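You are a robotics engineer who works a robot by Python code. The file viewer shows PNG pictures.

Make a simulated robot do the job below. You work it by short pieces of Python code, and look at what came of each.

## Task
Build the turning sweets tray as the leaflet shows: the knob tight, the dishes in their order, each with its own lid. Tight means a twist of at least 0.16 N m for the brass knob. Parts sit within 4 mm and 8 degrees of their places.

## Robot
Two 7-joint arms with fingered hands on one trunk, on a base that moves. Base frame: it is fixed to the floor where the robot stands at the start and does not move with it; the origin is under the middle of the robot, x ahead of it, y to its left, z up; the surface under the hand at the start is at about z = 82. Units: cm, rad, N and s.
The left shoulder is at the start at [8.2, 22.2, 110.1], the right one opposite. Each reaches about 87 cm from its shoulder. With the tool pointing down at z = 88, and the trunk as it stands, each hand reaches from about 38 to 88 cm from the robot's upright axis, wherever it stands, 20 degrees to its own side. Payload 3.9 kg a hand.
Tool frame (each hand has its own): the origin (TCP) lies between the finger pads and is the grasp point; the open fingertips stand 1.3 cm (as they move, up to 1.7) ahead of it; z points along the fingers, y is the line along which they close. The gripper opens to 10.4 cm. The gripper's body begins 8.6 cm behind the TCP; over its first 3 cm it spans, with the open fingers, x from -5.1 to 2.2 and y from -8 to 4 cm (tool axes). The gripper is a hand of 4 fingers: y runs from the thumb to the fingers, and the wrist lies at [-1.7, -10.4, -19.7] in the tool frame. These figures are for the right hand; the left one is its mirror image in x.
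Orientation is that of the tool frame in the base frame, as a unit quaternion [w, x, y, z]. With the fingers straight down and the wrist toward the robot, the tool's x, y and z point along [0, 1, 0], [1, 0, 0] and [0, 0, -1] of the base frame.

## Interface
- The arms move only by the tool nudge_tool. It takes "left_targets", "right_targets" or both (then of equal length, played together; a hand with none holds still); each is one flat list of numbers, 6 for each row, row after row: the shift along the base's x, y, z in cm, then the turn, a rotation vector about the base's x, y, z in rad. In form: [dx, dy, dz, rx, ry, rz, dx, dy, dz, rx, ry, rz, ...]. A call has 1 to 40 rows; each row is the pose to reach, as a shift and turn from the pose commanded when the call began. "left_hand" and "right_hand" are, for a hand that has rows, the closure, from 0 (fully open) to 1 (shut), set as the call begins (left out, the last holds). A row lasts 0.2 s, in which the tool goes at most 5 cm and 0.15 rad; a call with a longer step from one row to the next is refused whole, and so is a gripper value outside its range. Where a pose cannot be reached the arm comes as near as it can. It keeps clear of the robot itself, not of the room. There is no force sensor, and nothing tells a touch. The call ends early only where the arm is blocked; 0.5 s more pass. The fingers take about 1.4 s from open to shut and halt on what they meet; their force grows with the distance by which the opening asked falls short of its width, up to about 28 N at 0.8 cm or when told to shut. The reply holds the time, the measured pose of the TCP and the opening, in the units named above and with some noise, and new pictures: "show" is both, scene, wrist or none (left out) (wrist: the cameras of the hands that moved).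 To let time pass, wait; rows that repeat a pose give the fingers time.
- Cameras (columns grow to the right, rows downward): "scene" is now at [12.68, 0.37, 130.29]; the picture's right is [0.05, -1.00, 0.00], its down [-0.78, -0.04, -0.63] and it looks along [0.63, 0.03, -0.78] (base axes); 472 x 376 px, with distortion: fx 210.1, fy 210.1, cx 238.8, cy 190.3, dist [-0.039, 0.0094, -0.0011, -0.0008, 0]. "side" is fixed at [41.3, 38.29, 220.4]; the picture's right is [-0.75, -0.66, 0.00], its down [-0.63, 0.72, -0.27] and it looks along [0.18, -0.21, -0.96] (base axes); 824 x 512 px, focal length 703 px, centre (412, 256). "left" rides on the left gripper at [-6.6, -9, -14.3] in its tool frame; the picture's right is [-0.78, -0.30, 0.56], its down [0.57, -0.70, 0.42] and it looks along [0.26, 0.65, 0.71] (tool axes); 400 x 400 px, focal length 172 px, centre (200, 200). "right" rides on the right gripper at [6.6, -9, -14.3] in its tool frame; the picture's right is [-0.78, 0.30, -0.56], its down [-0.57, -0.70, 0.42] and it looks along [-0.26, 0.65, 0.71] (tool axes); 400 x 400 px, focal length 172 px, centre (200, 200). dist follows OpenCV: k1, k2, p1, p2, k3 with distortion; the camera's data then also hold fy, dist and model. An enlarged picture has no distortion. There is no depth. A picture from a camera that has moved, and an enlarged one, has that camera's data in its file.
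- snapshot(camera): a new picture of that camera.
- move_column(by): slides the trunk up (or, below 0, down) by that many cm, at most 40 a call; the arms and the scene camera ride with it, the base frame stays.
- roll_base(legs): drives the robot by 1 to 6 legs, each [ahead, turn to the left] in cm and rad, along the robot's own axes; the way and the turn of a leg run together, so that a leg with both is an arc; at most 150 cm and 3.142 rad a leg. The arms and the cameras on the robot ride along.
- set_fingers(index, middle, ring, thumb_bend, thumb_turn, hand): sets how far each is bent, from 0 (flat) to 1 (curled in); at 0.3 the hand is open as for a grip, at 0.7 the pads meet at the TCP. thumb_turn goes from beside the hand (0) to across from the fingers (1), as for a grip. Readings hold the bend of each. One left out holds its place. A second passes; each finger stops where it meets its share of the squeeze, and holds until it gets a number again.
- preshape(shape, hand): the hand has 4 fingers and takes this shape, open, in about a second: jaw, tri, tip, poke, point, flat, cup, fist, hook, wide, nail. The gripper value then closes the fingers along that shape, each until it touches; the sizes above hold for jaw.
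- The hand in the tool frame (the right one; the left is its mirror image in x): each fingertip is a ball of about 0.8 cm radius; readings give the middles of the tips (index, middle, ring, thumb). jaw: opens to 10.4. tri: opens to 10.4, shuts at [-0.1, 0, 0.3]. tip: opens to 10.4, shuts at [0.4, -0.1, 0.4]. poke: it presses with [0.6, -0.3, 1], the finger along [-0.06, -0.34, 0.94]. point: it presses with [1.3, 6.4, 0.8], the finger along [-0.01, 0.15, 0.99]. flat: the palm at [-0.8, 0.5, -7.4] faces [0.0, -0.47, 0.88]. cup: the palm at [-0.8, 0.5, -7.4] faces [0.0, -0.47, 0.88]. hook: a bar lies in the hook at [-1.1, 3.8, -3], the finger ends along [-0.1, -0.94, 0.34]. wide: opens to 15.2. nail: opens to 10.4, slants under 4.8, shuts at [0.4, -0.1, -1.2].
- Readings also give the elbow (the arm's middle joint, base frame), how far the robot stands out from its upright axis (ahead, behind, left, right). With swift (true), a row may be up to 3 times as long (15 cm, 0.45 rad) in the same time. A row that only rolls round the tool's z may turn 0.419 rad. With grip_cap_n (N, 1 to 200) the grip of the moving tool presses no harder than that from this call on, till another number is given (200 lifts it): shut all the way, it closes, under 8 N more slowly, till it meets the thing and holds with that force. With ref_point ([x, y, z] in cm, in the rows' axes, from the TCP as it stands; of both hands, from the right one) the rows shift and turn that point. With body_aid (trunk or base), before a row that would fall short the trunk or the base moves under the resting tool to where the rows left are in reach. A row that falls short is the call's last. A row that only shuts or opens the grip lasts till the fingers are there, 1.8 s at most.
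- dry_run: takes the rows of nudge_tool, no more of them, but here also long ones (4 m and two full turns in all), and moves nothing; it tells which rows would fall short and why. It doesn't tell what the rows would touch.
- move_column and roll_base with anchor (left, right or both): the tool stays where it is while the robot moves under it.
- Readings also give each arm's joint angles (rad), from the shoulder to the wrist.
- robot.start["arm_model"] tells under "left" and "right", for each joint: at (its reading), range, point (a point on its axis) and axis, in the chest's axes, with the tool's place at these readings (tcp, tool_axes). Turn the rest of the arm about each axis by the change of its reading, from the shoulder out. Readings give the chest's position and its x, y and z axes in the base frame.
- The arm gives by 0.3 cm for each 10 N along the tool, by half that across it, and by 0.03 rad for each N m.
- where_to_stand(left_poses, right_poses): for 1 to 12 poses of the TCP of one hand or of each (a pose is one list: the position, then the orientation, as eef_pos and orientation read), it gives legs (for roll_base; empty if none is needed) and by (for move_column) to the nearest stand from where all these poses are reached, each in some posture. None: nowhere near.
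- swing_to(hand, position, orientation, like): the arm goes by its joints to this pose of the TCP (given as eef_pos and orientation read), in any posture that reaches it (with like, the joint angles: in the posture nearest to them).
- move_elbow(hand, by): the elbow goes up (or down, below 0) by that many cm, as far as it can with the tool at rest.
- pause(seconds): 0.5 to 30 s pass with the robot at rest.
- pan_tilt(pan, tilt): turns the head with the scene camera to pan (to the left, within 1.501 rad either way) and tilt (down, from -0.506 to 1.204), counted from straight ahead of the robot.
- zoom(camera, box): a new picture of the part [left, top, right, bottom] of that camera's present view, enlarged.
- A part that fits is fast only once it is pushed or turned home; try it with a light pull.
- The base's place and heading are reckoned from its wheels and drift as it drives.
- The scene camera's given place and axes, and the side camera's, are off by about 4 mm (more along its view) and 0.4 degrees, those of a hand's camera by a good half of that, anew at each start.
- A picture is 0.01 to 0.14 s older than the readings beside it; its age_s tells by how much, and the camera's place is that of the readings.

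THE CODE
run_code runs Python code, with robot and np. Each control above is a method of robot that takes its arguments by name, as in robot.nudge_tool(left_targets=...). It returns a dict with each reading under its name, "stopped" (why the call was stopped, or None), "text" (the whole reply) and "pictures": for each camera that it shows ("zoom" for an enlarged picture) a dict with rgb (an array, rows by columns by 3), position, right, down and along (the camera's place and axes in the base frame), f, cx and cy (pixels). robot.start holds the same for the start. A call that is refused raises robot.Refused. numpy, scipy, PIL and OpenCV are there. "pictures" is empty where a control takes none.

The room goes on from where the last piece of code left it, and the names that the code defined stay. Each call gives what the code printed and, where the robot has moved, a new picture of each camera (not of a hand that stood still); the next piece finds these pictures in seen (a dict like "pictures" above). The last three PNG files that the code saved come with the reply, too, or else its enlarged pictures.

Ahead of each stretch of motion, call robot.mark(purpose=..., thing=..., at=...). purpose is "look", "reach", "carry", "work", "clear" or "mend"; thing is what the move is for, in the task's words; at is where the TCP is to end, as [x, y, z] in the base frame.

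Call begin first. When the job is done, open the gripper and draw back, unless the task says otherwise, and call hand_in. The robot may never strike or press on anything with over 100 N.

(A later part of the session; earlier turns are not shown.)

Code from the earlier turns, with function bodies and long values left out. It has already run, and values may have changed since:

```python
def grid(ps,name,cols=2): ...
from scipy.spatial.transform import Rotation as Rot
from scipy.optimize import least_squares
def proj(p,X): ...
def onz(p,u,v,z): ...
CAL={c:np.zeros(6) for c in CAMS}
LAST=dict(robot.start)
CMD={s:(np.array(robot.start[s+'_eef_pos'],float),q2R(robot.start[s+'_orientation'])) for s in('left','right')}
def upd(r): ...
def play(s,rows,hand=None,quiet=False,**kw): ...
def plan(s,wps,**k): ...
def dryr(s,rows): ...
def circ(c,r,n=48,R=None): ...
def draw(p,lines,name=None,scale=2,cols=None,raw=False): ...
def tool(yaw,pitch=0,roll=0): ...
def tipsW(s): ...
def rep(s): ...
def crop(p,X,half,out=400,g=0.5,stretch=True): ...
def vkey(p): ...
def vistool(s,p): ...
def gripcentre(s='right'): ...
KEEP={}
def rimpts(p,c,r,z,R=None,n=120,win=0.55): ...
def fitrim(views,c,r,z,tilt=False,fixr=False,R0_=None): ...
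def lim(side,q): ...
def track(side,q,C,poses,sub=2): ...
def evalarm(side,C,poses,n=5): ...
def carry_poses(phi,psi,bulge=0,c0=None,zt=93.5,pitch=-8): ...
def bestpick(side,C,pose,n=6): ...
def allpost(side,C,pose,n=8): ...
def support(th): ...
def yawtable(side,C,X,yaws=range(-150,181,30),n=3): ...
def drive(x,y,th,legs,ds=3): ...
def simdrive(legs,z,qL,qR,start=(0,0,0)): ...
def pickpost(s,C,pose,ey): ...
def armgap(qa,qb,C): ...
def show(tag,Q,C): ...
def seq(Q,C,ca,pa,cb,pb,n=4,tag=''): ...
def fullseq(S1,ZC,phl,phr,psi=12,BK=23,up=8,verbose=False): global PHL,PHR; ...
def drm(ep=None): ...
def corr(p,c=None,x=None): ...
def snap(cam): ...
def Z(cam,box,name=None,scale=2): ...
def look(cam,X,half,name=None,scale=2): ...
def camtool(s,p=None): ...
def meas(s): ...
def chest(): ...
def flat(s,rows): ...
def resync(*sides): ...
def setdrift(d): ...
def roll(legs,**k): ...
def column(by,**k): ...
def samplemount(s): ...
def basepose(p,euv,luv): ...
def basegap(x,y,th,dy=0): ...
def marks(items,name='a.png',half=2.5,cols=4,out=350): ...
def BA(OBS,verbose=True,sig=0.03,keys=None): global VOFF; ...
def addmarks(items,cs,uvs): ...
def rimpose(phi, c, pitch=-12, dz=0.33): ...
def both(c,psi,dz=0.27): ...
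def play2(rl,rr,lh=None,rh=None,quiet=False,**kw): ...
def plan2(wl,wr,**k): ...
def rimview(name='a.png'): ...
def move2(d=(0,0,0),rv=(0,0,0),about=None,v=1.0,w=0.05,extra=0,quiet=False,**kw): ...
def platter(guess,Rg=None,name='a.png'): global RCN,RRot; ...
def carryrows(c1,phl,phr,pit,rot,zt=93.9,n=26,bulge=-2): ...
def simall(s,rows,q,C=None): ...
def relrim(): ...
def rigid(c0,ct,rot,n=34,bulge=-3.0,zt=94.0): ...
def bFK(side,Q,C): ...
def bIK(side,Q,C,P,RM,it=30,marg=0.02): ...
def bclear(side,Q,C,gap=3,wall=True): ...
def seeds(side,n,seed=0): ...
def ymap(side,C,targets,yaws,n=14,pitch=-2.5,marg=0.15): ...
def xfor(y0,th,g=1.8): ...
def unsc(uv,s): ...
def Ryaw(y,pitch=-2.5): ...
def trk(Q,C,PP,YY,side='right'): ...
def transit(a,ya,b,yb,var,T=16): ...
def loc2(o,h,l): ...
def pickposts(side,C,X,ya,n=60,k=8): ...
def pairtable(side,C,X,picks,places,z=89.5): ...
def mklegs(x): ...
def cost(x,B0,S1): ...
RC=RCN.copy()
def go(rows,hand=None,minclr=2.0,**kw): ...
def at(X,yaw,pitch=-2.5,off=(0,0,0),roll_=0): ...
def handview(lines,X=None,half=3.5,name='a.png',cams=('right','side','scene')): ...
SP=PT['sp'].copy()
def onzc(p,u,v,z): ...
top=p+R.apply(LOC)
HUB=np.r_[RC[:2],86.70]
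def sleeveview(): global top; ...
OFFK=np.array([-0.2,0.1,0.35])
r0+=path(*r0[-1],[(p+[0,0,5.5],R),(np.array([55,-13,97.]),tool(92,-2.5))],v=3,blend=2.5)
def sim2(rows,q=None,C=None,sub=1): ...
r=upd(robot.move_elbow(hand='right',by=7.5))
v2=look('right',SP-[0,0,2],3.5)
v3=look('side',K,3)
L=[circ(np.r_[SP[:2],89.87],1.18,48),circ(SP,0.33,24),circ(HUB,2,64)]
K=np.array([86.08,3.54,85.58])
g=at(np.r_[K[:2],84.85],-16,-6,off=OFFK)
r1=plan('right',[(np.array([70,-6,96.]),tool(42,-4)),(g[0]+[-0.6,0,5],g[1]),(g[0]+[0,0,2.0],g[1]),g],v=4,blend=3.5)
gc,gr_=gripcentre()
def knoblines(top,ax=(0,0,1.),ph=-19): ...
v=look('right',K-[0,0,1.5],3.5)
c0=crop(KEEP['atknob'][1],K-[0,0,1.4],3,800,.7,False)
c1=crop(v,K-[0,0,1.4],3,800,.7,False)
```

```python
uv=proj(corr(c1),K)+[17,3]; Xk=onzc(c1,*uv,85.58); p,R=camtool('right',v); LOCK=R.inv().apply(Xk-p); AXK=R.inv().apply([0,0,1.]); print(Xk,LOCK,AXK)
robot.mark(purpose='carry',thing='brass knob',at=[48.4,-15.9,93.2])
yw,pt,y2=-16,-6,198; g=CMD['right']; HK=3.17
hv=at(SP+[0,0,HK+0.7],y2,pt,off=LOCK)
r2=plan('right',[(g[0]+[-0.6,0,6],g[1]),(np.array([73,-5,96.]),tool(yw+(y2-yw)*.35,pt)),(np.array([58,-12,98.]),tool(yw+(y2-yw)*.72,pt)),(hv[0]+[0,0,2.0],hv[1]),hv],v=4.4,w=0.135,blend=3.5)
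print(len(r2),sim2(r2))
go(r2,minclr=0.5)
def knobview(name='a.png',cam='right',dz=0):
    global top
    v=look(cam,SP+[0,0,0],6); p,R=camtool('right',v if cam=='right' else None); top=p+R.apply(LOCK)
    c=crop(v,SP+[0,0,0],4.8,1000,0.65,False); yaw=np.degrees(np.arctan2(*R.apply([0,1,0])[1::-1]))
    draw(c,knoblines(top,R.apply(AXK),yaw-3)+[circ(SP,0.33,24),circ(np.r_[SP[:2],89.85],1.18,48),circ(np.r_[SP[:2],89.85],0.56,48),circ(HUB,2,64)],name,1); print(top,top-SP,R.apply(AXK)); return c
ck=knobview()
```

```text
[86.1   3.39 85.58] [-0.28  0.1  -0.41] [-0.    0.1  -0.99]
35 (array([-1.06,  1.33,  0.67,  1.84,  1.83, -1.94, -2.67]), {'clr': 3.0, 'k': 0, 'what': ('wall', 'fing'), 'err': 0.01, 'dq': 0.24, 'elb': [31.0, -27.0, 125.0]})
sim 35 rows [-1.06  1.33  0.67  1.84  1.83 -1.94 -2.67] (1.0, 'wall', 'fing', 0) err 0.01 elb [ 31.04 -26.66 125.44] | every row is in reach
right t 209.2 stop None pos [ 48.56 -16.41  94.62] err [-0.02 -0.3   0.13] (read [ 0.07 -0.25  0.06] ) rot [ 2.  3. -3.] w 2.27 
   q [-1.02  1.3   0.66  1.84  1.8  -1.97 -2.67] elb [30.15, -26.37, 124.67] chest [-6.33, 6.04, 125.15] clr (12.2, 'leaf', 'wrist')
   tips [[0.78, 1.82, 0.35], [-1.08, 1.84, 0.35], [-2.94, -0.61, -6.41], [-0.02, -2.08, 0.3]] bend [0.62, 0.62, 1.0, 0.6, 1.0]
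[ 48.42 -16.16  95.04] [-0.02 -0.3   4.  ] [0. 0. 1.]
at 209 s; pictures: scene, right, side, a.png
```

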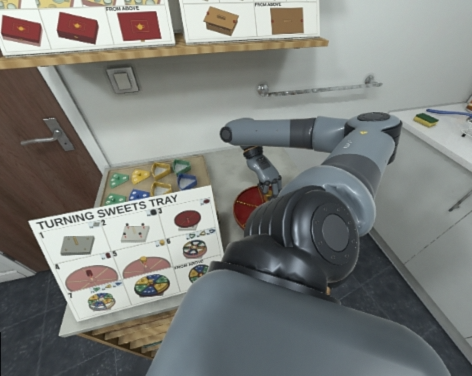

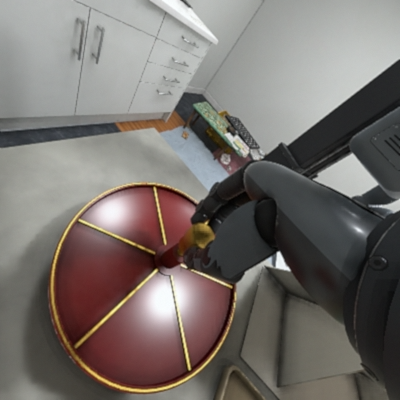

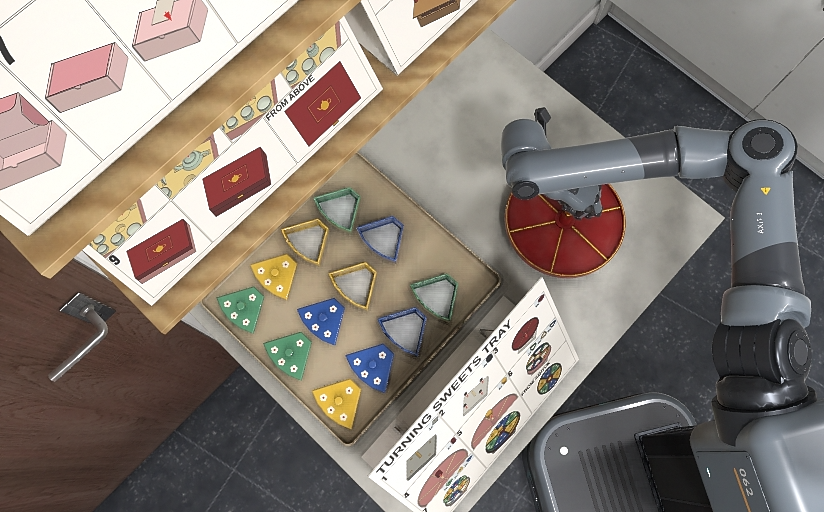

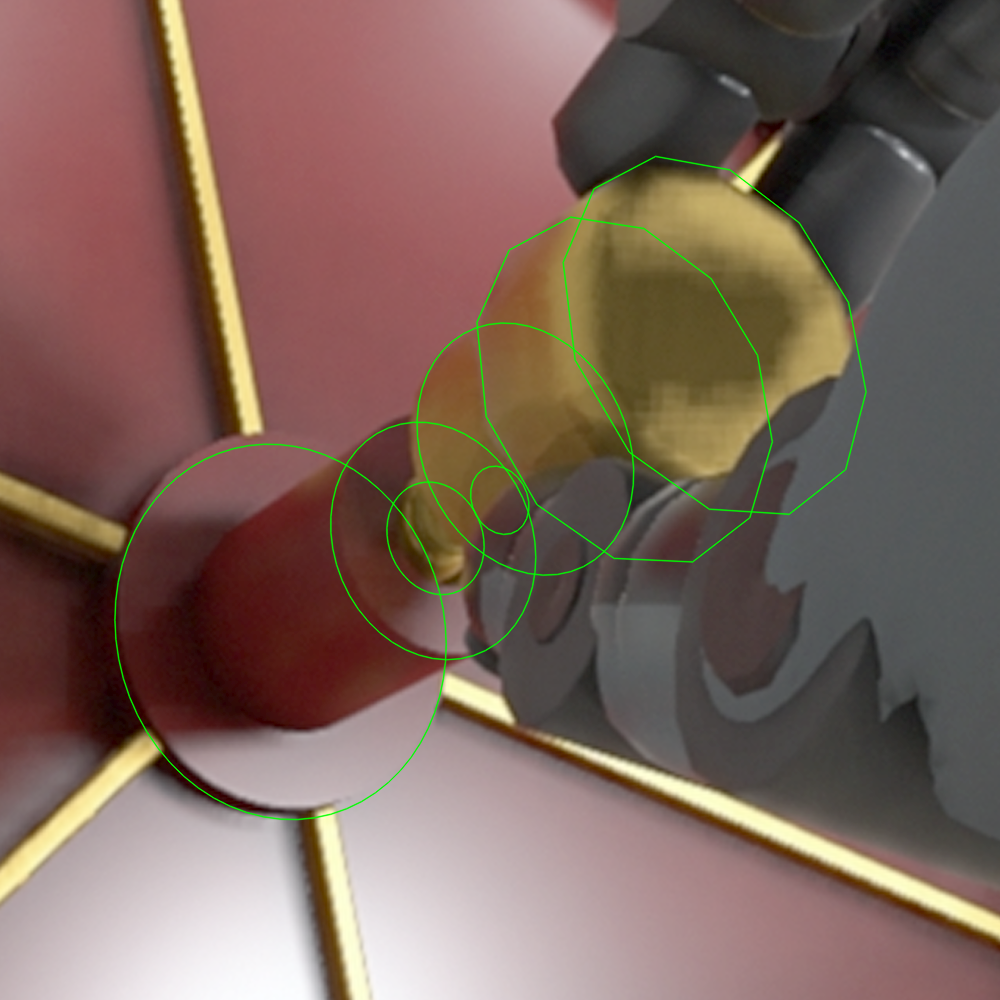

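```python
def siderim(c0=None):
    v=look('side',RC,14); c,_,_=fitrim([v],(RC if c0 is None else c0)[:2],11.79,RC[2],fixr=False); return c,v
def rimfit1(v,c,z):
    P=rimpts(v,c[:2],11.79,z,Rot.identity()); q=corr(v)
    X=np.array([onz(q,u,w,z) for u,w in P])
    s=least_squares(lambda x:(np.hypot(*(X[:,:2]-x[:2]).T)-x[2])/0.04,[c[0],c[1],11.79],loss='soft_l1'); return s.x,len(P)
def handfix(quiet=False):
    v=look('right',RC,13.5); x=np.zeros(6)
    for it in range(2):
        P=rimpts(v,RC[:2],11.79,RC[2],Rot.identity())
        def res(x):
            q=corr(v,x=CAL['right']+x); d=q['right']*((P[:,:1]-q['cx'])/q['f'])+q['down']*((P[:,1:]-q['cy'])/q['f'])+q['along']; X=q['position']+d*((RC[2]-q['position'][2])/d[:,2:])
            return np.r_[(np.hypot(*(X[:,:2]-RC[:2]).T)-11.79)/0.08,x[:3]/0.0012,x[3:]/0.1]
        s=least_squares(res,x,loss='soft_l1',x_scale=[.001]*3+[.1]*3); x=s.x
    VOFF[vkey(v)]=CAL['right']+x; p,R=vistool('right',v); p0,R0=camtool('right',v)
    if not quiet: print('handfix n',len(P),'rms',round(float(np.sqrt(np.mean(s.fun[:-6]**2))*.08),3),'shift',p-p0,'vs cmd',p-CMD['right'][0])
    return p,R
vsd=look('side',RC,14); print('side rim',rimfit1(vsd,RC,87.1))
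for k in range(3):
    p,R=handfix(); print(p+R.apply(LOCK)-SP)
```

```text
side rim (array([ 48.42, -15.89,  11.81]), 80)
handfix n 47 rms 0.015 shift [ 0.06  0.05 -0.16] vs cmd [ 0.03 -0.24 -0.03]
[ 0.03 -0.24  3.84]
handfix n 47 rms 0.015 shift [ 0.06  0.05 -0.16] vs cmd [ 0.03 -0.24 -0.03]
[ 0.03 -0.24  3.84]
handfix n 47 rms 0.015 shift [ 0.05  0.05 -0.17] vs cmd [ 0.03 -0.24 -0.03]
[ 0.03 -0.24  3.84]
at 209 s; pictures: 824_zoom.png, 826_zoom.png, 828_zoom.png
```

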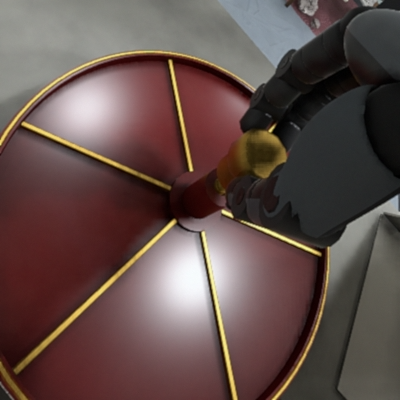

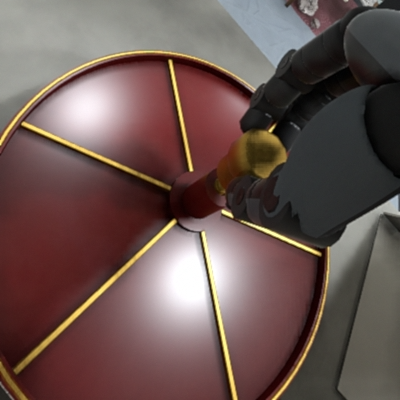

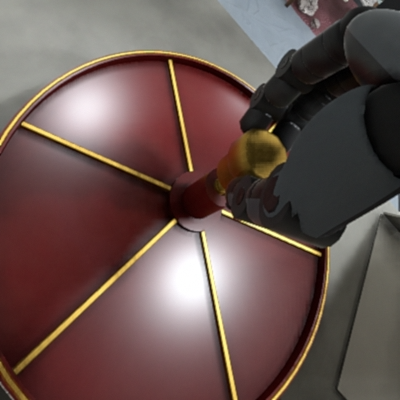

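```python
CMD['right']=(CMD['right'][0]+[0,-0.2,0],CMD['right'][1])
p,R=CMD['right']; d=np.array([-0.02,0.25,0])
rows=[(p+d*t+[0,0,z],R) for t,z in[(0.6,-0.15),(1,-0.3),(1,-0.5),(1,-0.75),(1,-1.0)]]
go(rows)
p,R=handfix(); print(p+R.apply(LOCK)-SP-[0,0,HK])
ck=knobview()
```

```text
sim 5 rows [-1.    1.3   0.62  1.84  1.79 -1.94 -2.67] (11.4, 'leaf', 'wrist', 4) err 0.0 elb [ 31.04 -26.72 124.36] | every row is in reach
right t 210.7 stop None pos [ 48.42 -16.06  93.52] err [-0.15 -0.    0.02] (read [-0.02 -0.01 -0.06] ) rot [2. 3. 0.] w 2.27 
   q [-1.    1.3   0.62  1.83  1.79 -1.95 -2.67] elb [30.85, -26.34, 124.25] chest [-6.32, 6.04, 125.15] clr (11.6, 'leaf', 'wrist')
   tips [[0.78, 1.82, 0.35], [-1.08, 1.84, 0.35], [-2.94, -0.61, -6.41], [-0.02, -2.08, 0.3]] bend [0.62, 0.62, 1.0, 0.6, 1.0]
handfix n 48 rms 0.016 shift [ 0.1  -0.03 -0.06] vs cmd [-0.05 -0.03 -0.04]
[-0.07  0.02 -0.34]
[ 48.28 -15.82  93.94] [-0.17  0.05  2.89] [0. 0. 1.]
at 211 s; pictures: scene, right, side, a.png
```

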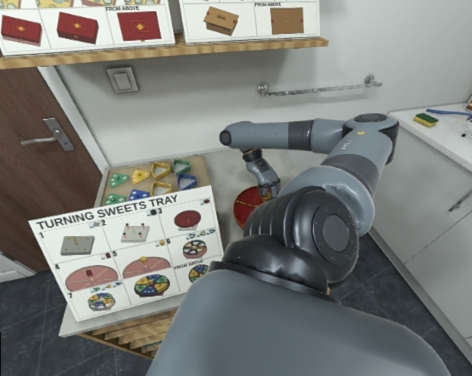

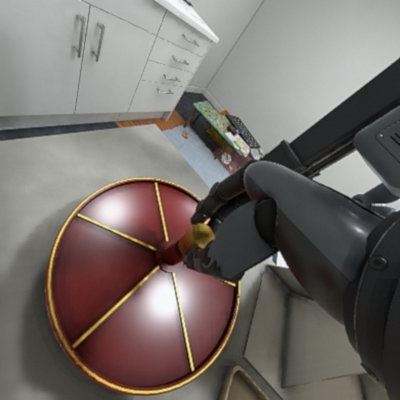

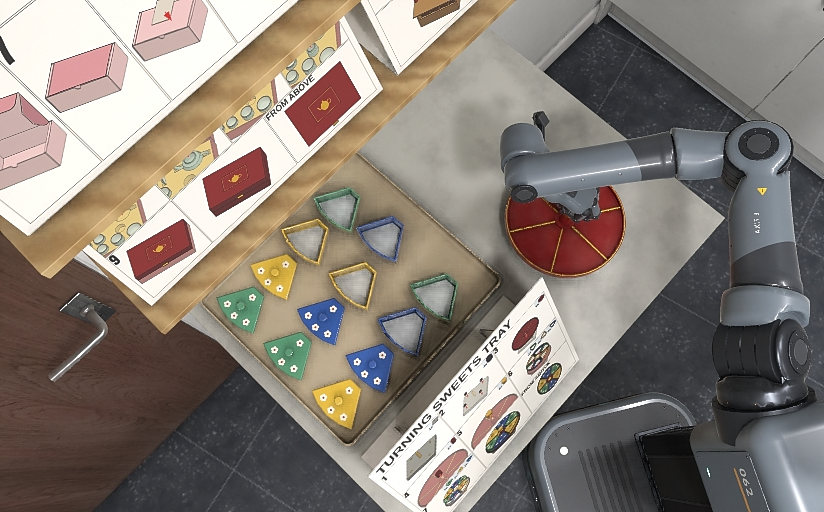

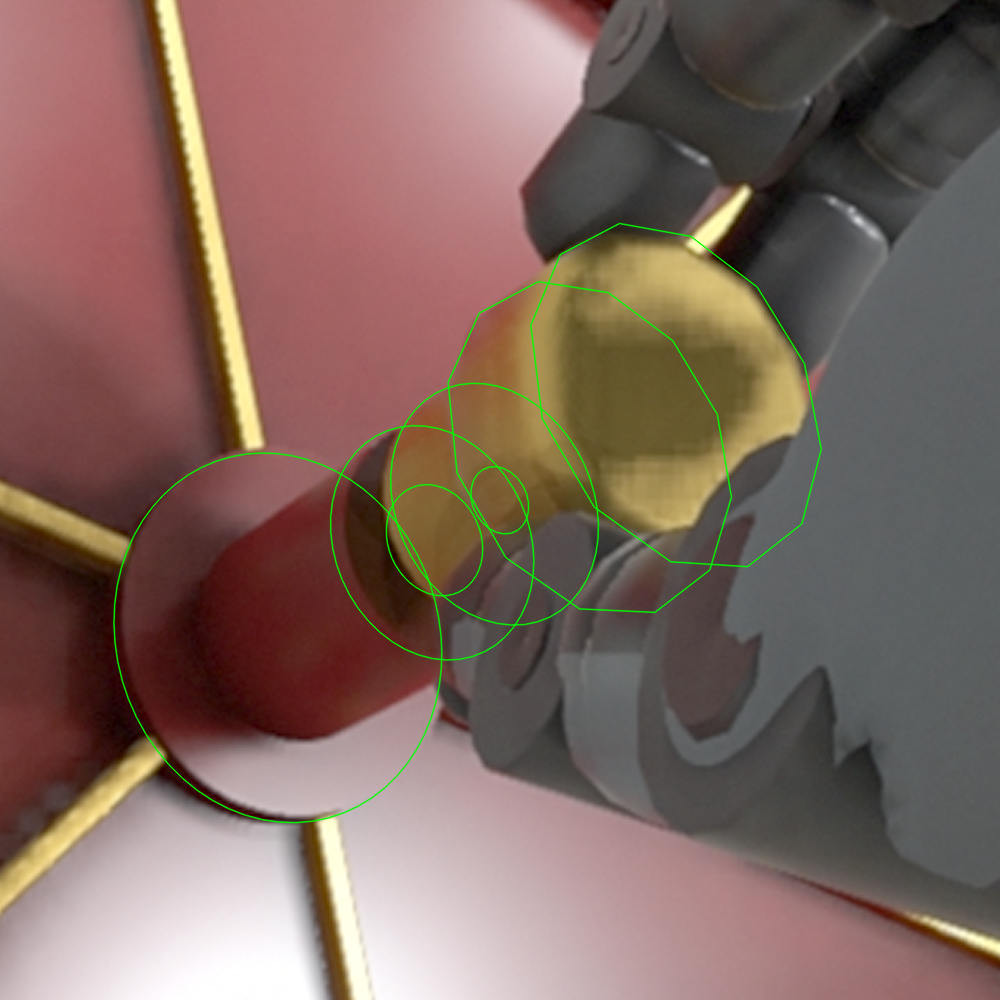

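```python
p,R=CMD['right']
go([(p+[0.03,0,-0.22],R),(p+[0.06,0,-0.45],R)])
p,R=handfix(); print(p+R.apply(LOCK)-SP-[0,0,HK])
ck=knobview()
```

```text
sim 2 rows [-0.99  1.31  0.6   1.83  1.78 -1.94 -2.67] (11.3, 'leaf', 'wrist', 1) err 0.0 elb [ 31.17 -26.62 124.19] | every row is in reach
right t 211.3 stop None pos [ 48.54 -16.18  93.19] err [-0.08 -0.11  0.15] (read [ 0.08 -0.    0.03] ) rot [ 0.  3. -1.] w 2.27 
   q [-0.99  1.31  0.6   1.82  1.79 -1.94 -2.67] elb [30.86, -26.49, 124.36] chest [-6.58, 6.16, 125.03] clr (11.3, 'leaf', 'wrist')
   tips [[0.78, 1.82, 0.35], [-1.1, 1.87, 0.39], [-2.94, -0.61, -6.41], [-0.02, -2.08, 0.3]] bend [0.62, 0.62, 1.0, 0.6, 1.0]
handfix n 46 rms 0.013 shift [ 0.    0.06 -0.11] vs cmd [-0.08 -0.06  0.04]
[-0.04 -0.01 -0.71]
[ 48.41 -15.93  93.61] [-0.04 -0.06  2.57] [0. 0. 1.]
at 211 s; pictures: scene, right, side, a.png
```

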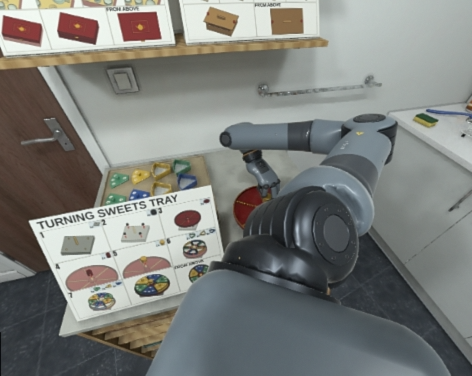

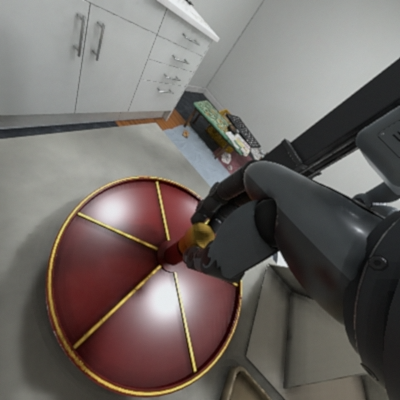

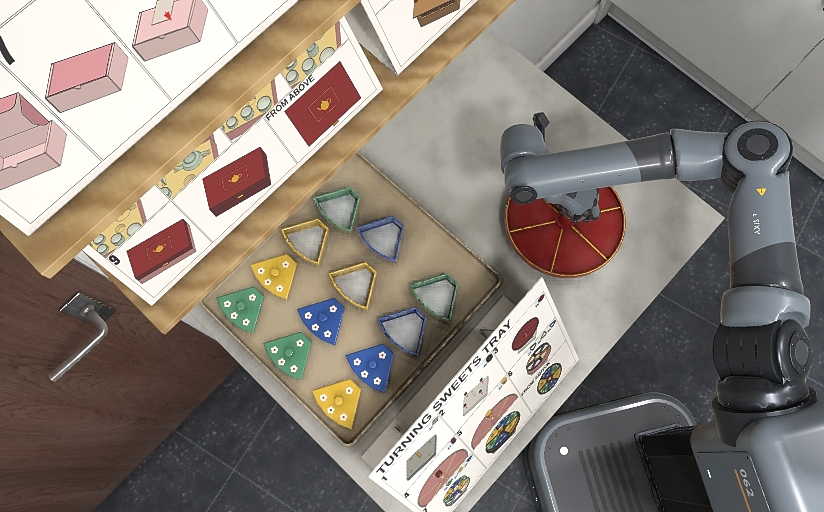

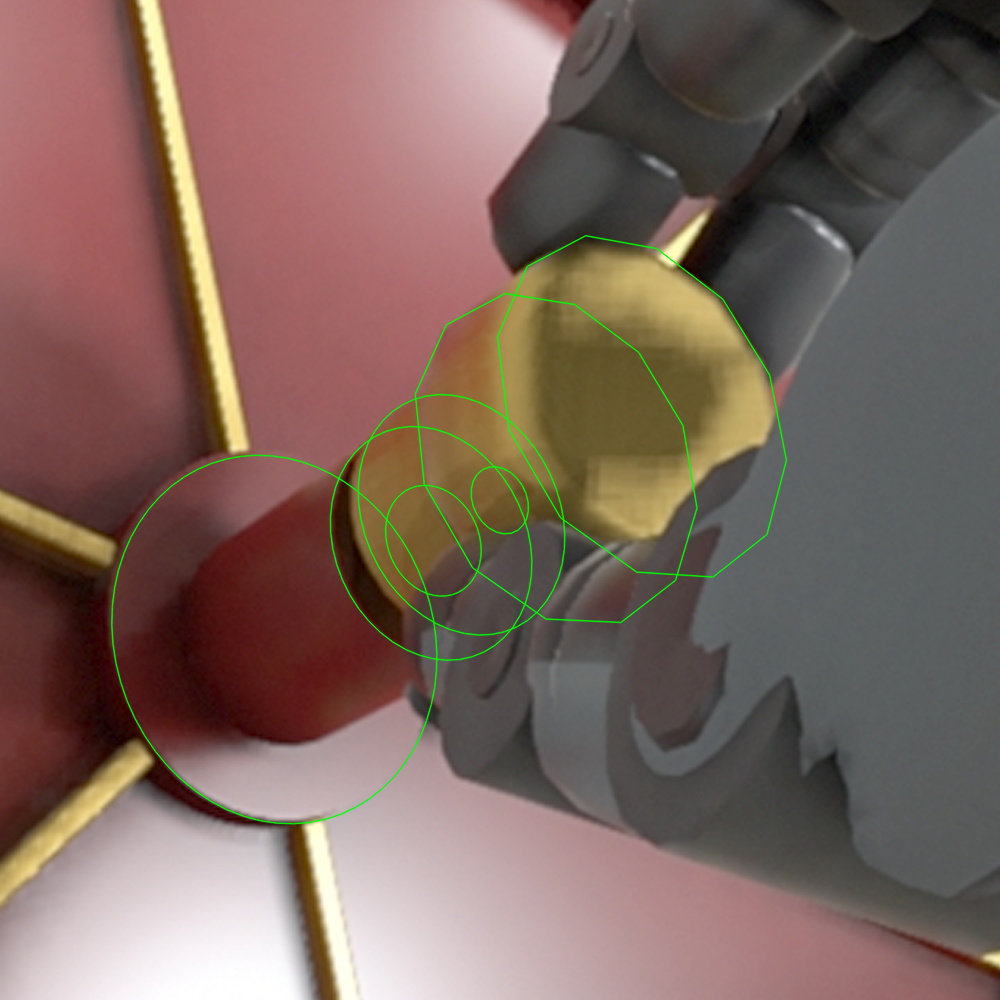

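```python
def curyaw(R): return float(np.degrees(np.arctan2(*R.apply([0,1,0])[1::-1])))
def stroke(dyaw,dz=lambda t:0,axis1=None,w=0.125,loc=None,pre=0):
    p,R=CMD['right']; loc=LOCK if loc is None else loc; a0=p+R.apply(loc); a1=a0 if axis1 is None else np.r_[axis1,a0[2]]
    n=int(np.ceil(abs(np.radians(dyaw))/w))+2; v=np.minimum(1,np.minimum((np.arange(n)+1)/3,(n-np.arange(n))/3)); u=np.cumsum(v)/v.sum(); rows=[]
    for t in u:
        Q=Rot.from_euler('z',dyaw*t,degrees=True)*R; rows.append((a0+(a1-a0)*t+[0,0,dz(t)]-Q.apply(loc),Q))
    return rows
robot.mark(purpose='work',thing='brass knob',at=[48.4,-15.9,92.8])
p,R=CMD['right']; pre=[(p+[0,0,-0.15],R),(p+[0,0,-0.28],R)]
sv=CMD['right']; CMD['right']=pre[-1]; rows=pre+stroke(-126,lambda t:-0.08*t,SP[:2]+[0.1,0.03]); CMD['right']=sv
print(sim2(rows))
go(rows,grip_cap_n=16,hand=1)
p,R=handfix(); print(p+R.apply(LOCK)-SP-[0,0,HK])
ck=knobview(); print('side rim',rimfit1(look('side',RC,14),RC,87.1))
```

```text
(array([-1.13,  0.54,  0.97,  2.03,  1.86, -1.18, -1.13]), {'clr': 11.2, 'k': 1, 'what': ('leaf', 'wrist'), 'err': 0.01, 'dq': 0.11, 'elb': [11.0, -30.0, 116.0]})
sim 22 rows [-1.13  0.54  0.97  2.03  1.86 -1.18 -1.13] (11.2, 'leaf', 'wrist', 1) err 0.01 elb [ 11.16 -29.65 116.31] | every row is in reach
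right t 216.1 stop None pos [ 48.05 -15.82  92.97] err [-0.22 -0.02  0.29] (read [ 0.07 -0.03  0.35] ) rot [-4. -4.  4.] w 2.32 
   q [-0.87  0.36  1.1   2.06  1.64 -1.47 -1.08] elb [10.72, -25.07, 108.53] chest [-6.45, 6.17, 124.95] clr (16.6, 'leaf', 'fing')
   tips [[0.75, 1.73, 0.27], [-1.09, 1.76, 0.43], [-2.94, -0.61, -6.41], [-0.02, -2.08, 0.3]] bend [0.63, 0.62, 1.0, 0.6, 1.0]
handfix n 43 rms 0.016 shift [0.2  0.07 0.03] vs cmd [-0.02  0.05  0.32]
[ 0.08  0.09 -0.79]
[ 48.33 -15.85  93.39] [-0.12  0.01  2.35] [-0.  0.  1.]
side rim (array([ 48.42, -15.88,  11.8 ]), 104)
at 216 s; pictures: scene, right, side, a.png
```

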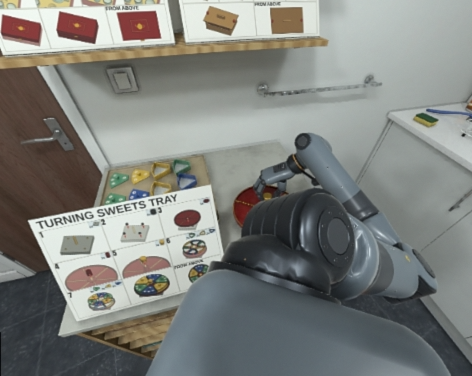

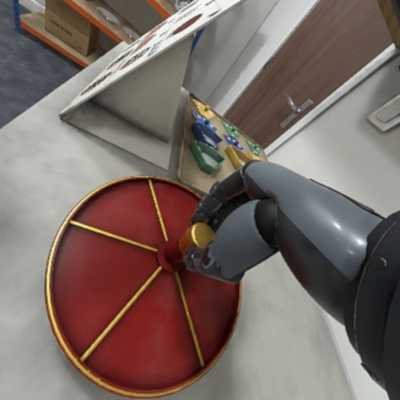

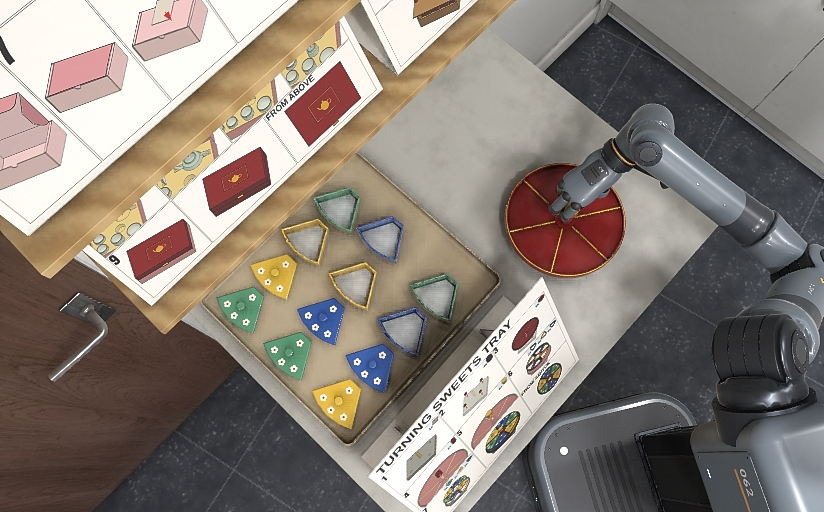

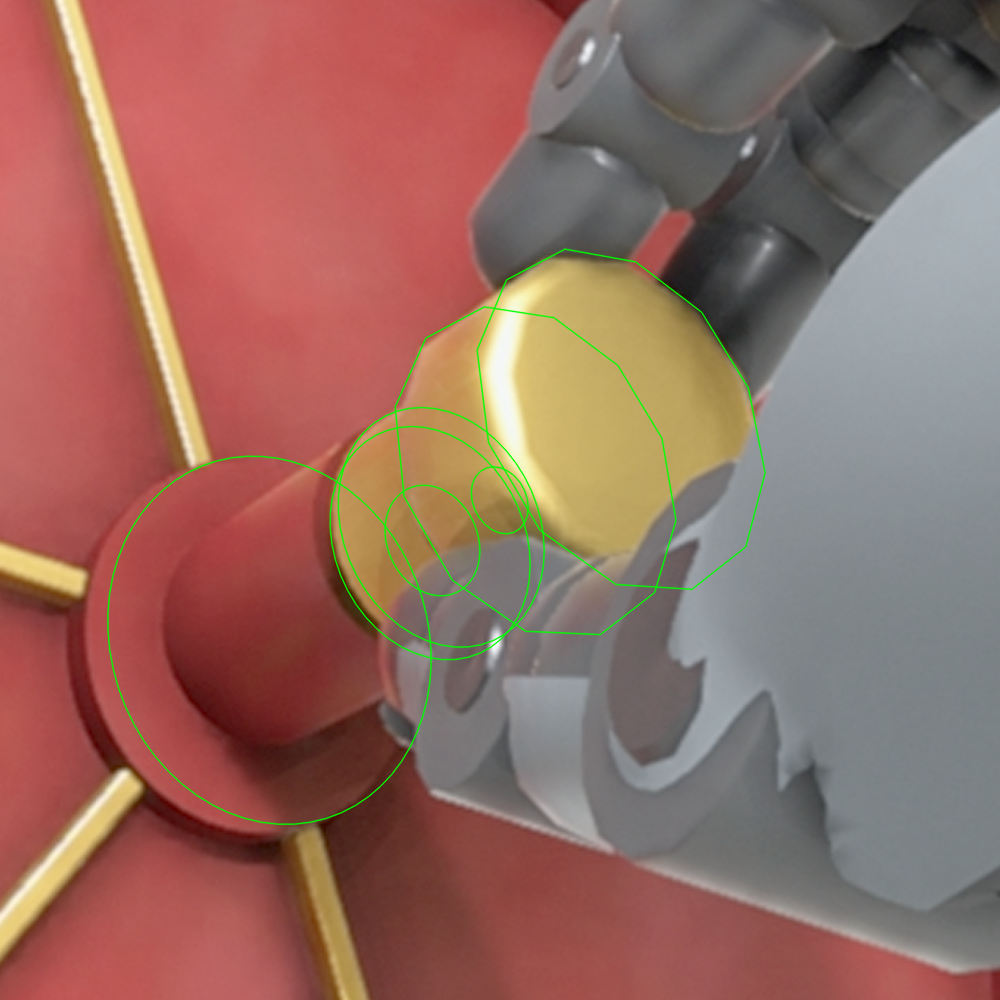

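```python
AXC=SP[:2]+[0.06,0.0]   # spindle axis in command terms
OFF0=np.array([-0.17,-0.02,0.35])
def backrows(y1,zc,w=0.27):
    p,R=CMD['right']; y0=curyaw(R)%360; c=np.r_[AXC,zc+0.35]
    rows=[(p+(c-p)*[0,0,0.7],R),(c,tool(y0+4,0))]
    n=int(np.ceil(np.radians(y1-3-y0-4)/w))+1; v=np.minimum(1,np.minimum((np.arange(n)+1.5)/2.5,(n-np.arange(n))/2)); u=np.cumsum(v)/v.sum()
    rows+=[(c,tool(y0+4+(y1-3-y0-4)*t,0)) for t in u]
    rows+=[at(np.r_[AXC,zc],y1,0,off=OFF0)]
    return rows
ztop=SP[2]+HK-0.79; print(ztop)
for y1 in(219,204,189):
    rb=backrows(y1,ztop-0.72); sv=CMD['right']; CMD['right']=rb[-1]; rs=stroke(39-y1,loc=OFF0,w=0.14); CMD['right']=sv
    print(y1,len(rb),len(rs),sim2(rb),dryr('right',rb+rs).split('\n')[0][:250])
```

```text
93.42090259494476
219 14 25 (array([-1.02,  1.18,  0.64,  2.04,  1.48, -1.96, -2.92]), {'clr': 6.4, 'k': 13, 'what': ('leaf', 'wrist'), 'err': 0.02, 'dq': 0.19, 'elb': [28.0, -28.0, 122.0]}) every row is in reach
204 13 23 (array([-0.97,  1.15,  0.66,  1.96,  1.6 , -1.98, -2.73]), {'clr': 9.3, 'k': 12, 'what': ('leaf', 'wrist'), 'err': 0.02, 'dq': 0.19, 'elb': [28.0, -28.0, 121.0]}) every row is in reach
189 12 21 (array([-0.93,  1.1 ,  0.69,  1.89,  1.68, -1.99, -2.54]), {'clr': 12.2, 'k': 11, 'what': ('leaf', 'wrist'), 'err': 0.02, 'dq': 0.18, 'elb': [28.0, -28.0, 120.0]}) every row is in reach
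at 216 s; pictures: scene, side
```

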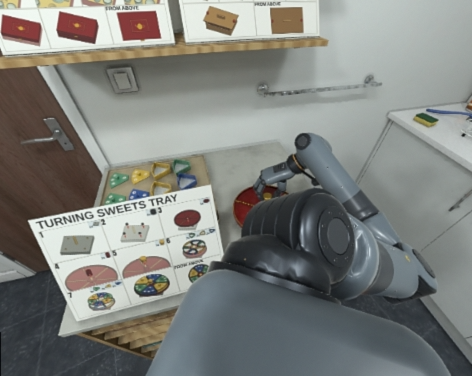

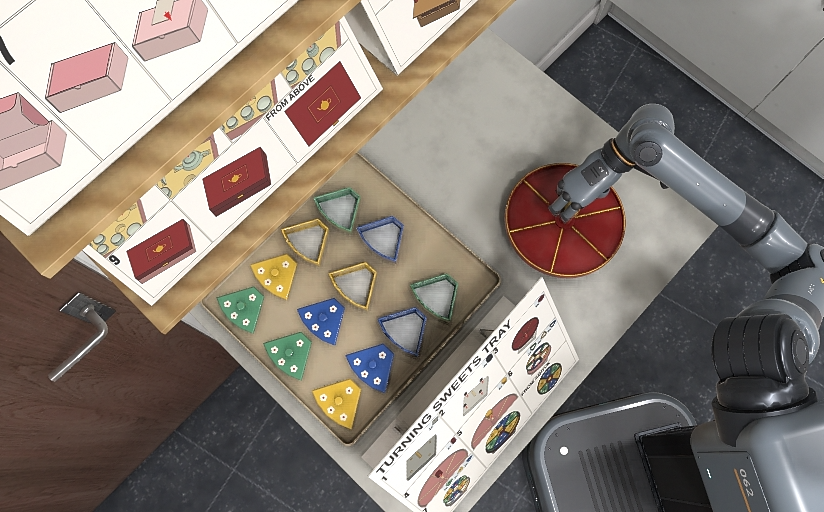

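```python
rb=backrows(189,ztop-0.72)
go(rb,hand=0.52)
def knobcheck(ztop,ph,name='a.png'):
    """knob at its true place, seen from the hand (pose fixed on the rim) and from the side"""
    p,R=handfix(); v=look('right',SP+[0,0,0.3],5); pc,Rc=camtool('right',v); d=pc-p
    T=np.r_[SP[:2],ztop]; L=knoblines(T,ph=ph)+[circ(np.r_[SP[:2],89.85],1.18,48),circ(HUB,2,64)]
    c=crop(v,SP+[0,0,0.3],3.6,900,0.65,False); vs_=look('side',SP+[0,0,1],4); c2=crop(vs_,SP+[0,0,1],3.6,900,0.7,False)
    grid([draw(c,[l+d for l in L],scale=1),draw(c2,L,scale=1)],name,2); return c,d
ck=knobcheck(ztop,69)
```

```text
sim 12 rows [-0.93  1.1   0.69  1.89  1.68 -1.99 -2.54] (12.2, 'leaf', 'wrist', 11) err 0.02 elb [ 27.54 -27.92 119.93] | every row is in reach
right t 219.0 stop None pos [ 48.37 -16.06  93.16] err [-0.14 -0.02  0.11] (read [-0.08  0.01 -0.03] ) rot [ 0. -0.  0.] w 4.95 
   q [-0.94  1.11  0.7   1.89  1.7  -1.98 -2.53] elb [27.35, -27.86, 119.94] chest [-6.38, 6.17, 124.82] clr (12.2, 'leaf', 'wrist')
   tips [[0.99, 3.16, 0.39], [-1.15, 3.39, 0.46], [-3.02, -0.64, -5.48], [-0.01, -3.36, 0.28]] bend [0.51, 0.51, 0.95, 0.51, 1.0]
handfix n 50 rms 0.014 shift [ 0.05  0.04 -0.15] vs cmd [-0.09  0.02 -0.04]
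at 219 s; pictures: scene, right, side, a.png
```

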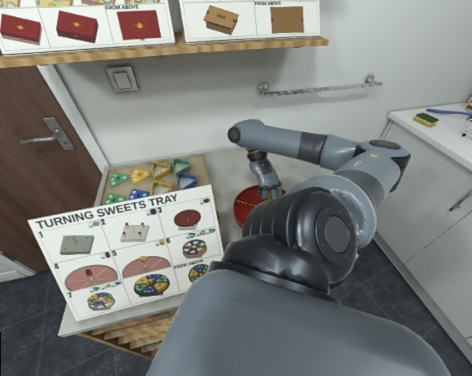

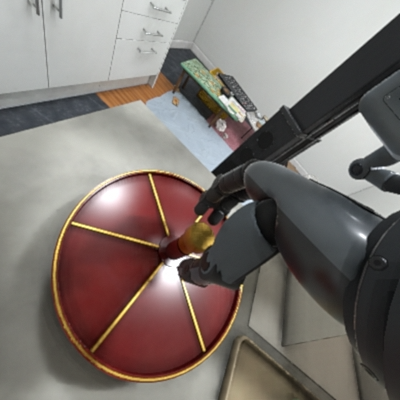

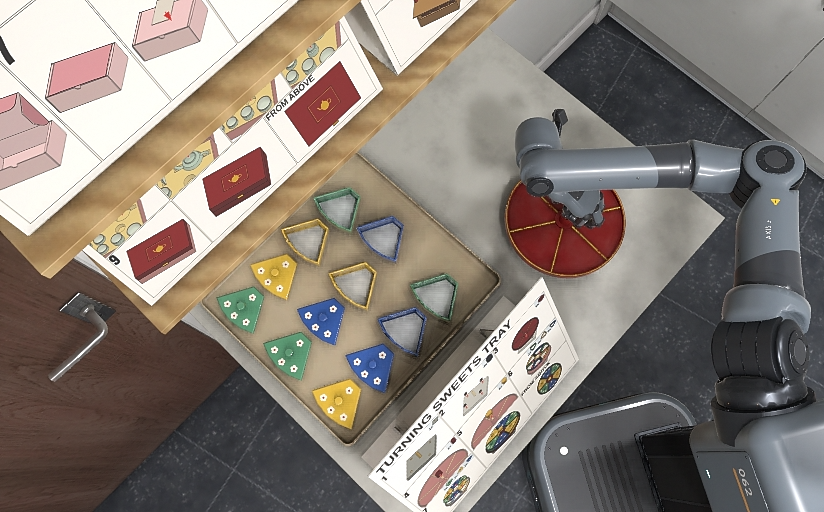

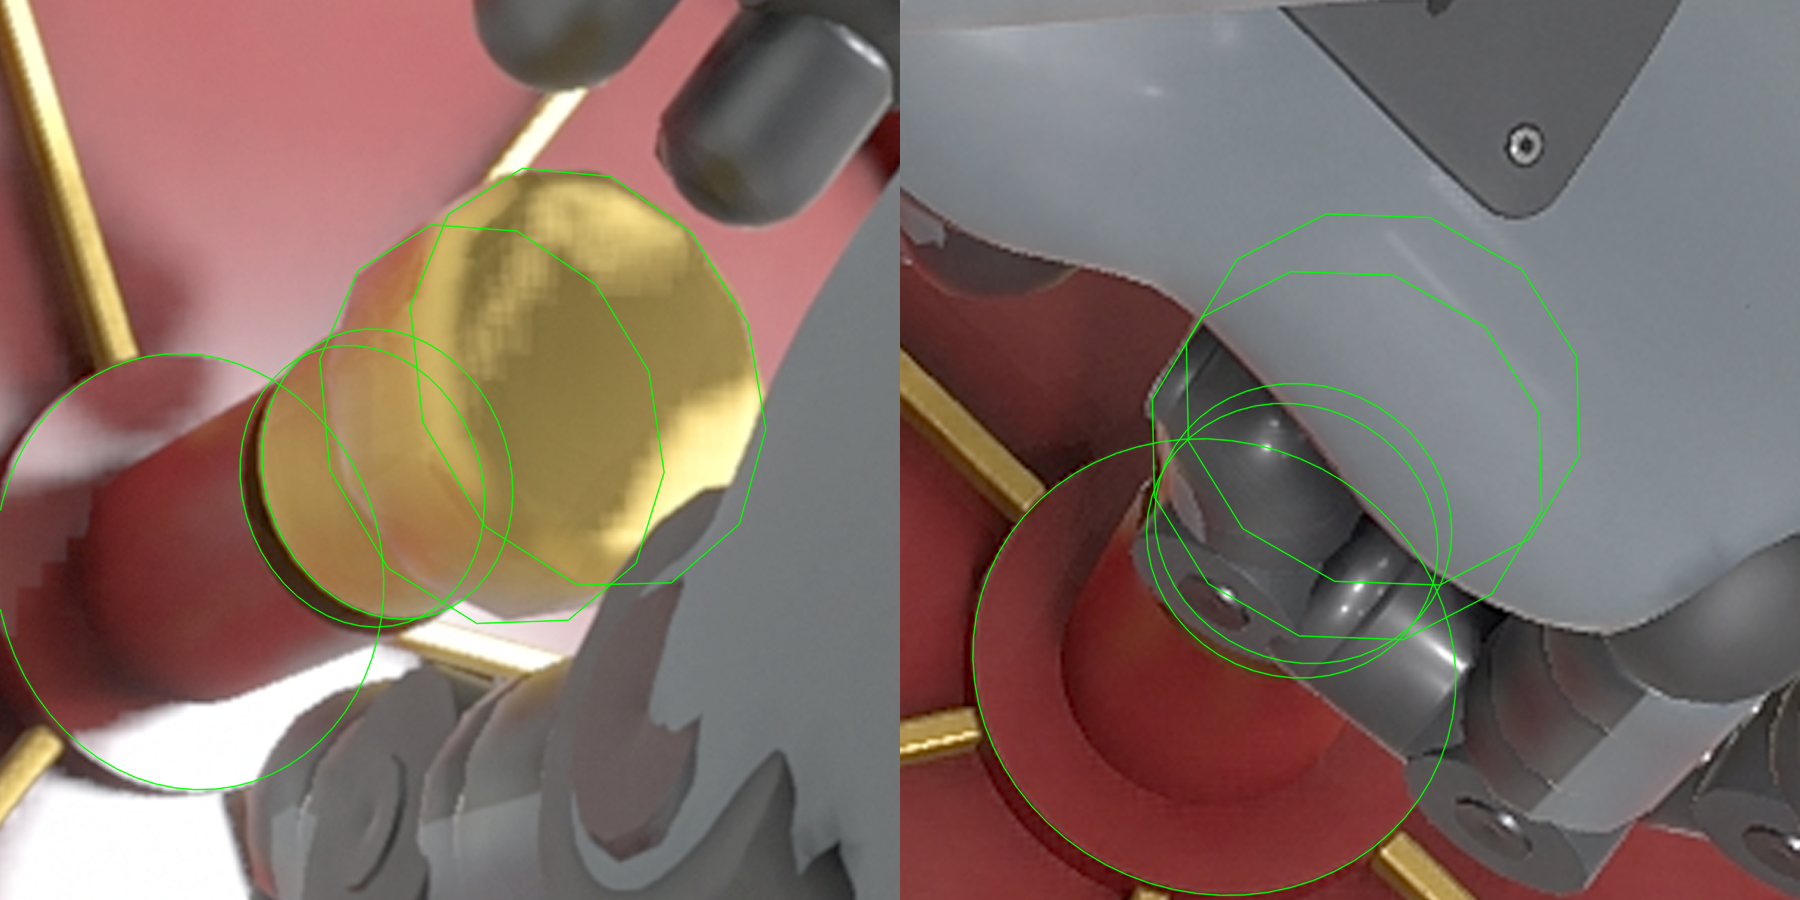

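```python
def turn(dyaw,press=0.15,dz=0.08,cap=16):
    p,R=CMD['right']; play('right',[(p,R)],hand=1,grip_cap_n=cap,quiet=True); print('gripped',LAST['time'],LAST['right_width'],gripcentre())
    v0=look('right',SP+[0,0,0.3],5); t0=np.array(LAST['right_fingertips'])
    rows=stroke(dyaw,lambda t:-press*min(1,t*12)-dz*t,loc=OFF0,w=0.14); go(rows); v1=look('right',SP+[0,0,0.3],5)
    p1,R1=handfix(); print('tcp z',p1[2],'side rim',rimfit1(look('side',RC,14),RC,87.1))
    cc=[]
    for v in(v0,v1):
        p,R=camtool('right',v); cc.append(crop(v,p+R.apply([-0.17,0,1.2]),3.4,800,0.65,False)['rgb'])
    grid(cc,'a.png',2); return v0,v1
tv=turn(-135)
```

```text
gripped 220.9 2.38 (array([0.08, 0.04]), np.float64(2.1597876289644926))
sim 19 rows [-1.13  0.43  0.95  2.21  1.53 -1.09 -0.7 ] (12.7, 'leaf', 'wrist', 0) err 0.01 elb [  8.55 -28.58 114.74] | every row is in reach
right t 225.0 stop None pos [ 48.31 -15.75  93.07] err [-0.07  0.    0.25] (read [ 0.03 -0.19  0.3 ] ) rot [ 7. -1. -0.] w 2.2 
   q [-0.87  0.26  1.06  2.21  1.37 -1.37 -0.73] elb [8.54, -23.57, 107.2] chest [-6.47, 6.1, 125.0] clr (17.3, 'leaf', 'fing')
   tips [[0.77, 1.96, 0.37], [-1.14, 1.75, 0.43], [-3.01, -0.47, -6.36], [0.06, -2.12, 0.31]] bend [0.62, 0.62, 1.0, 0.61, 1.0]
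handfix n 49 rms 0.016 shift [ 0.11 -0.02 -0.09] vs cmd [ 0.03 -0.01  0.16]
tcp z 92.9780476300167 side rim (array([ 48.42, -15.89,  11.81]), 104)
at 225 s; pictures: scene, right, side, a.png
```

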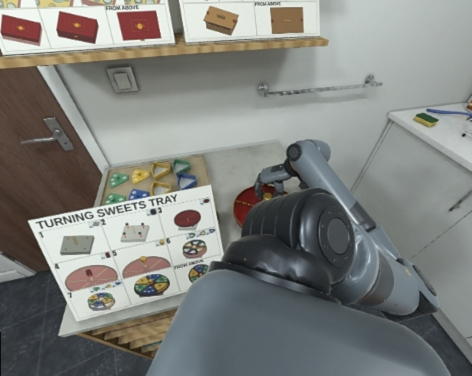

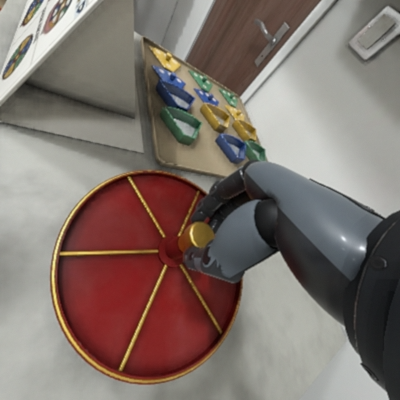

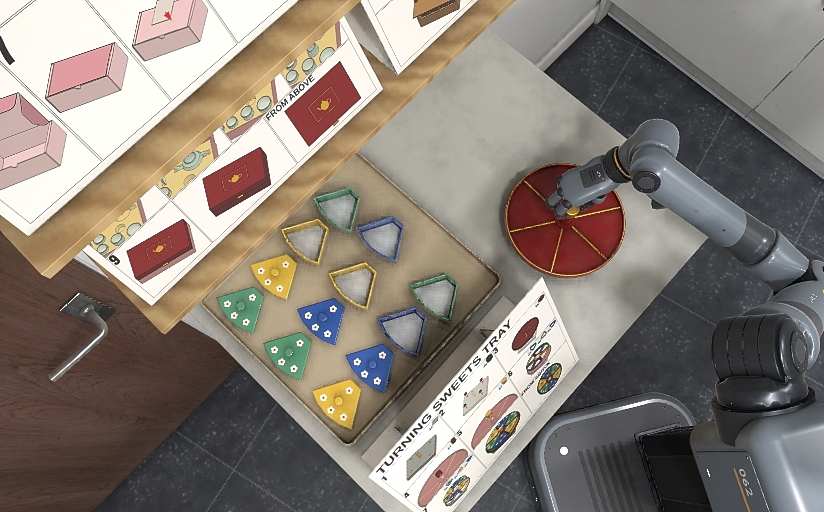

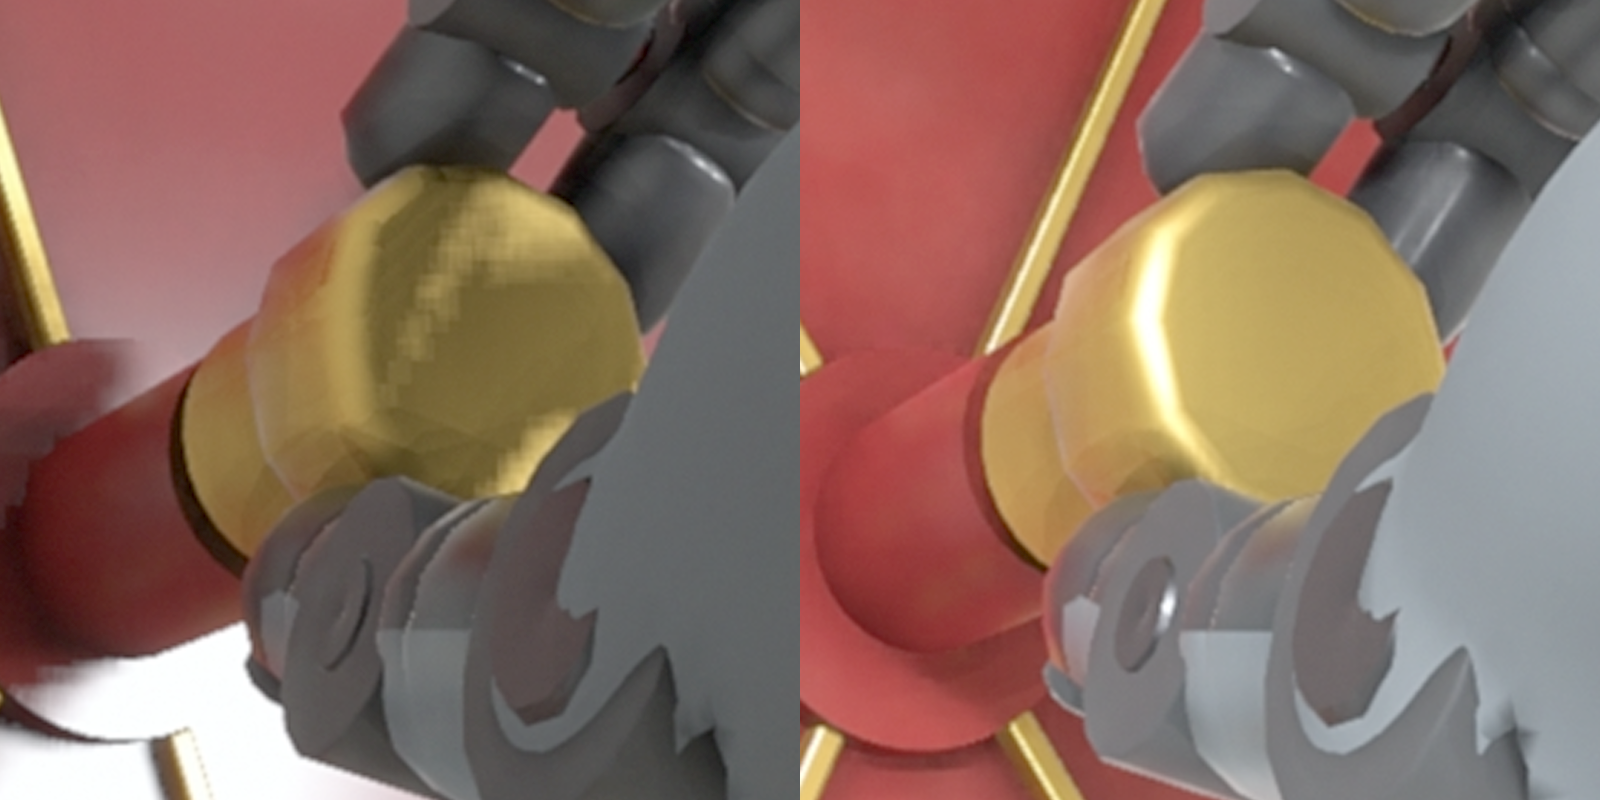

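```python
ENDS=[tv[1]]
ztop=93.37
go(backrows(204,ztop-0.72),hand=0.55)
tv=turn(-150); ENDS.append(tv[1])
def endcmp(name='b.png',k=3):
    cc=[]
    for v in ENDS[-k:]:
        p,R=camtool('right',v); cc.append(crop(v,p+R.apply([-0.17,0,3.6]),2.4,640,0.65,False)['rgb'])
    grid(cc,name,len(cc))
endcmp()
```

```text
sim 14 rows [-0.97  1.15  0.66  1.96  1.59 -1.98 -2.73] (9.3, 'leaf', 'wrist', 13) err 0.0 elb [ 28.12 -27.93 121.26] | every row is in reach
right t 228.2 stop None pos [ 48.47 -16.17  93.03] err [-0.09 -0.14  0.03] (read [-0.04  0.05 -0.  ] ) rot [ 0. -2.  1.] w 4.63 
   q [-0.99  1.17  0.66  1.96  1.61 -1.95 -2.73] elb [27.95, -27.71, 122.02] chest [-6.3, 6.14, 125.2] clr (9.3, 'leaf', 'wrist')
   tips [[0.95, 3.09, 0.39], [-1.07, 3.06, 0.42], [-3.03, -0.66, -5.39], [0.01, -3.26, 0.26]] bend [0.52, 0.52, 0.95, 0.52, 1.0]
gripped 229.9 2.39 (array([-0.11,  0.02]), np.float64(2.097537191387561))
sim 21 rows [-1.13  0.43  0.94  2.21  1.52 -1.08 -0.7 ] (9.8, 'leaf', 'wrist', 0) err 0.01 elb [  8.57 -28.61 115.06] | every row is in reach
right t 234.4 stop None pos [ 48.26 -15.8   92.88] err [-0.12 -0.05  0.11] (read [-0.11 -0.07  0.17] ) rot [ 4. -2. -0.] w 2.26 
   q [-0.85  0.25  1.07  2.22  1.35 -1.39 -0.73] elb [8.66, -23.27, 106.48] chest [-6.51, 6.15, 124.85] clr (17.1, 'leaf', 'fing')
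   tips [[0.81, 1.84, 0.38], [-1.13, 1.79, 0.45], [-3.05, -0.54, -6.4], [-0.02, -2.08, 0.35]] bend [0.63, 0.62, 1.0, 0.6, 1.0]
handfix n 48 rms 0.015 shift [ 0.08  0.12 -0.02] vs cmd [-0.04  0.07  0.09]
tcp z 92.86252165898117 side rim (array([ 48.42, -15.88,  11.8 ]), 103)
at 234 s; pictures: scene, side, a.png, b.png
```

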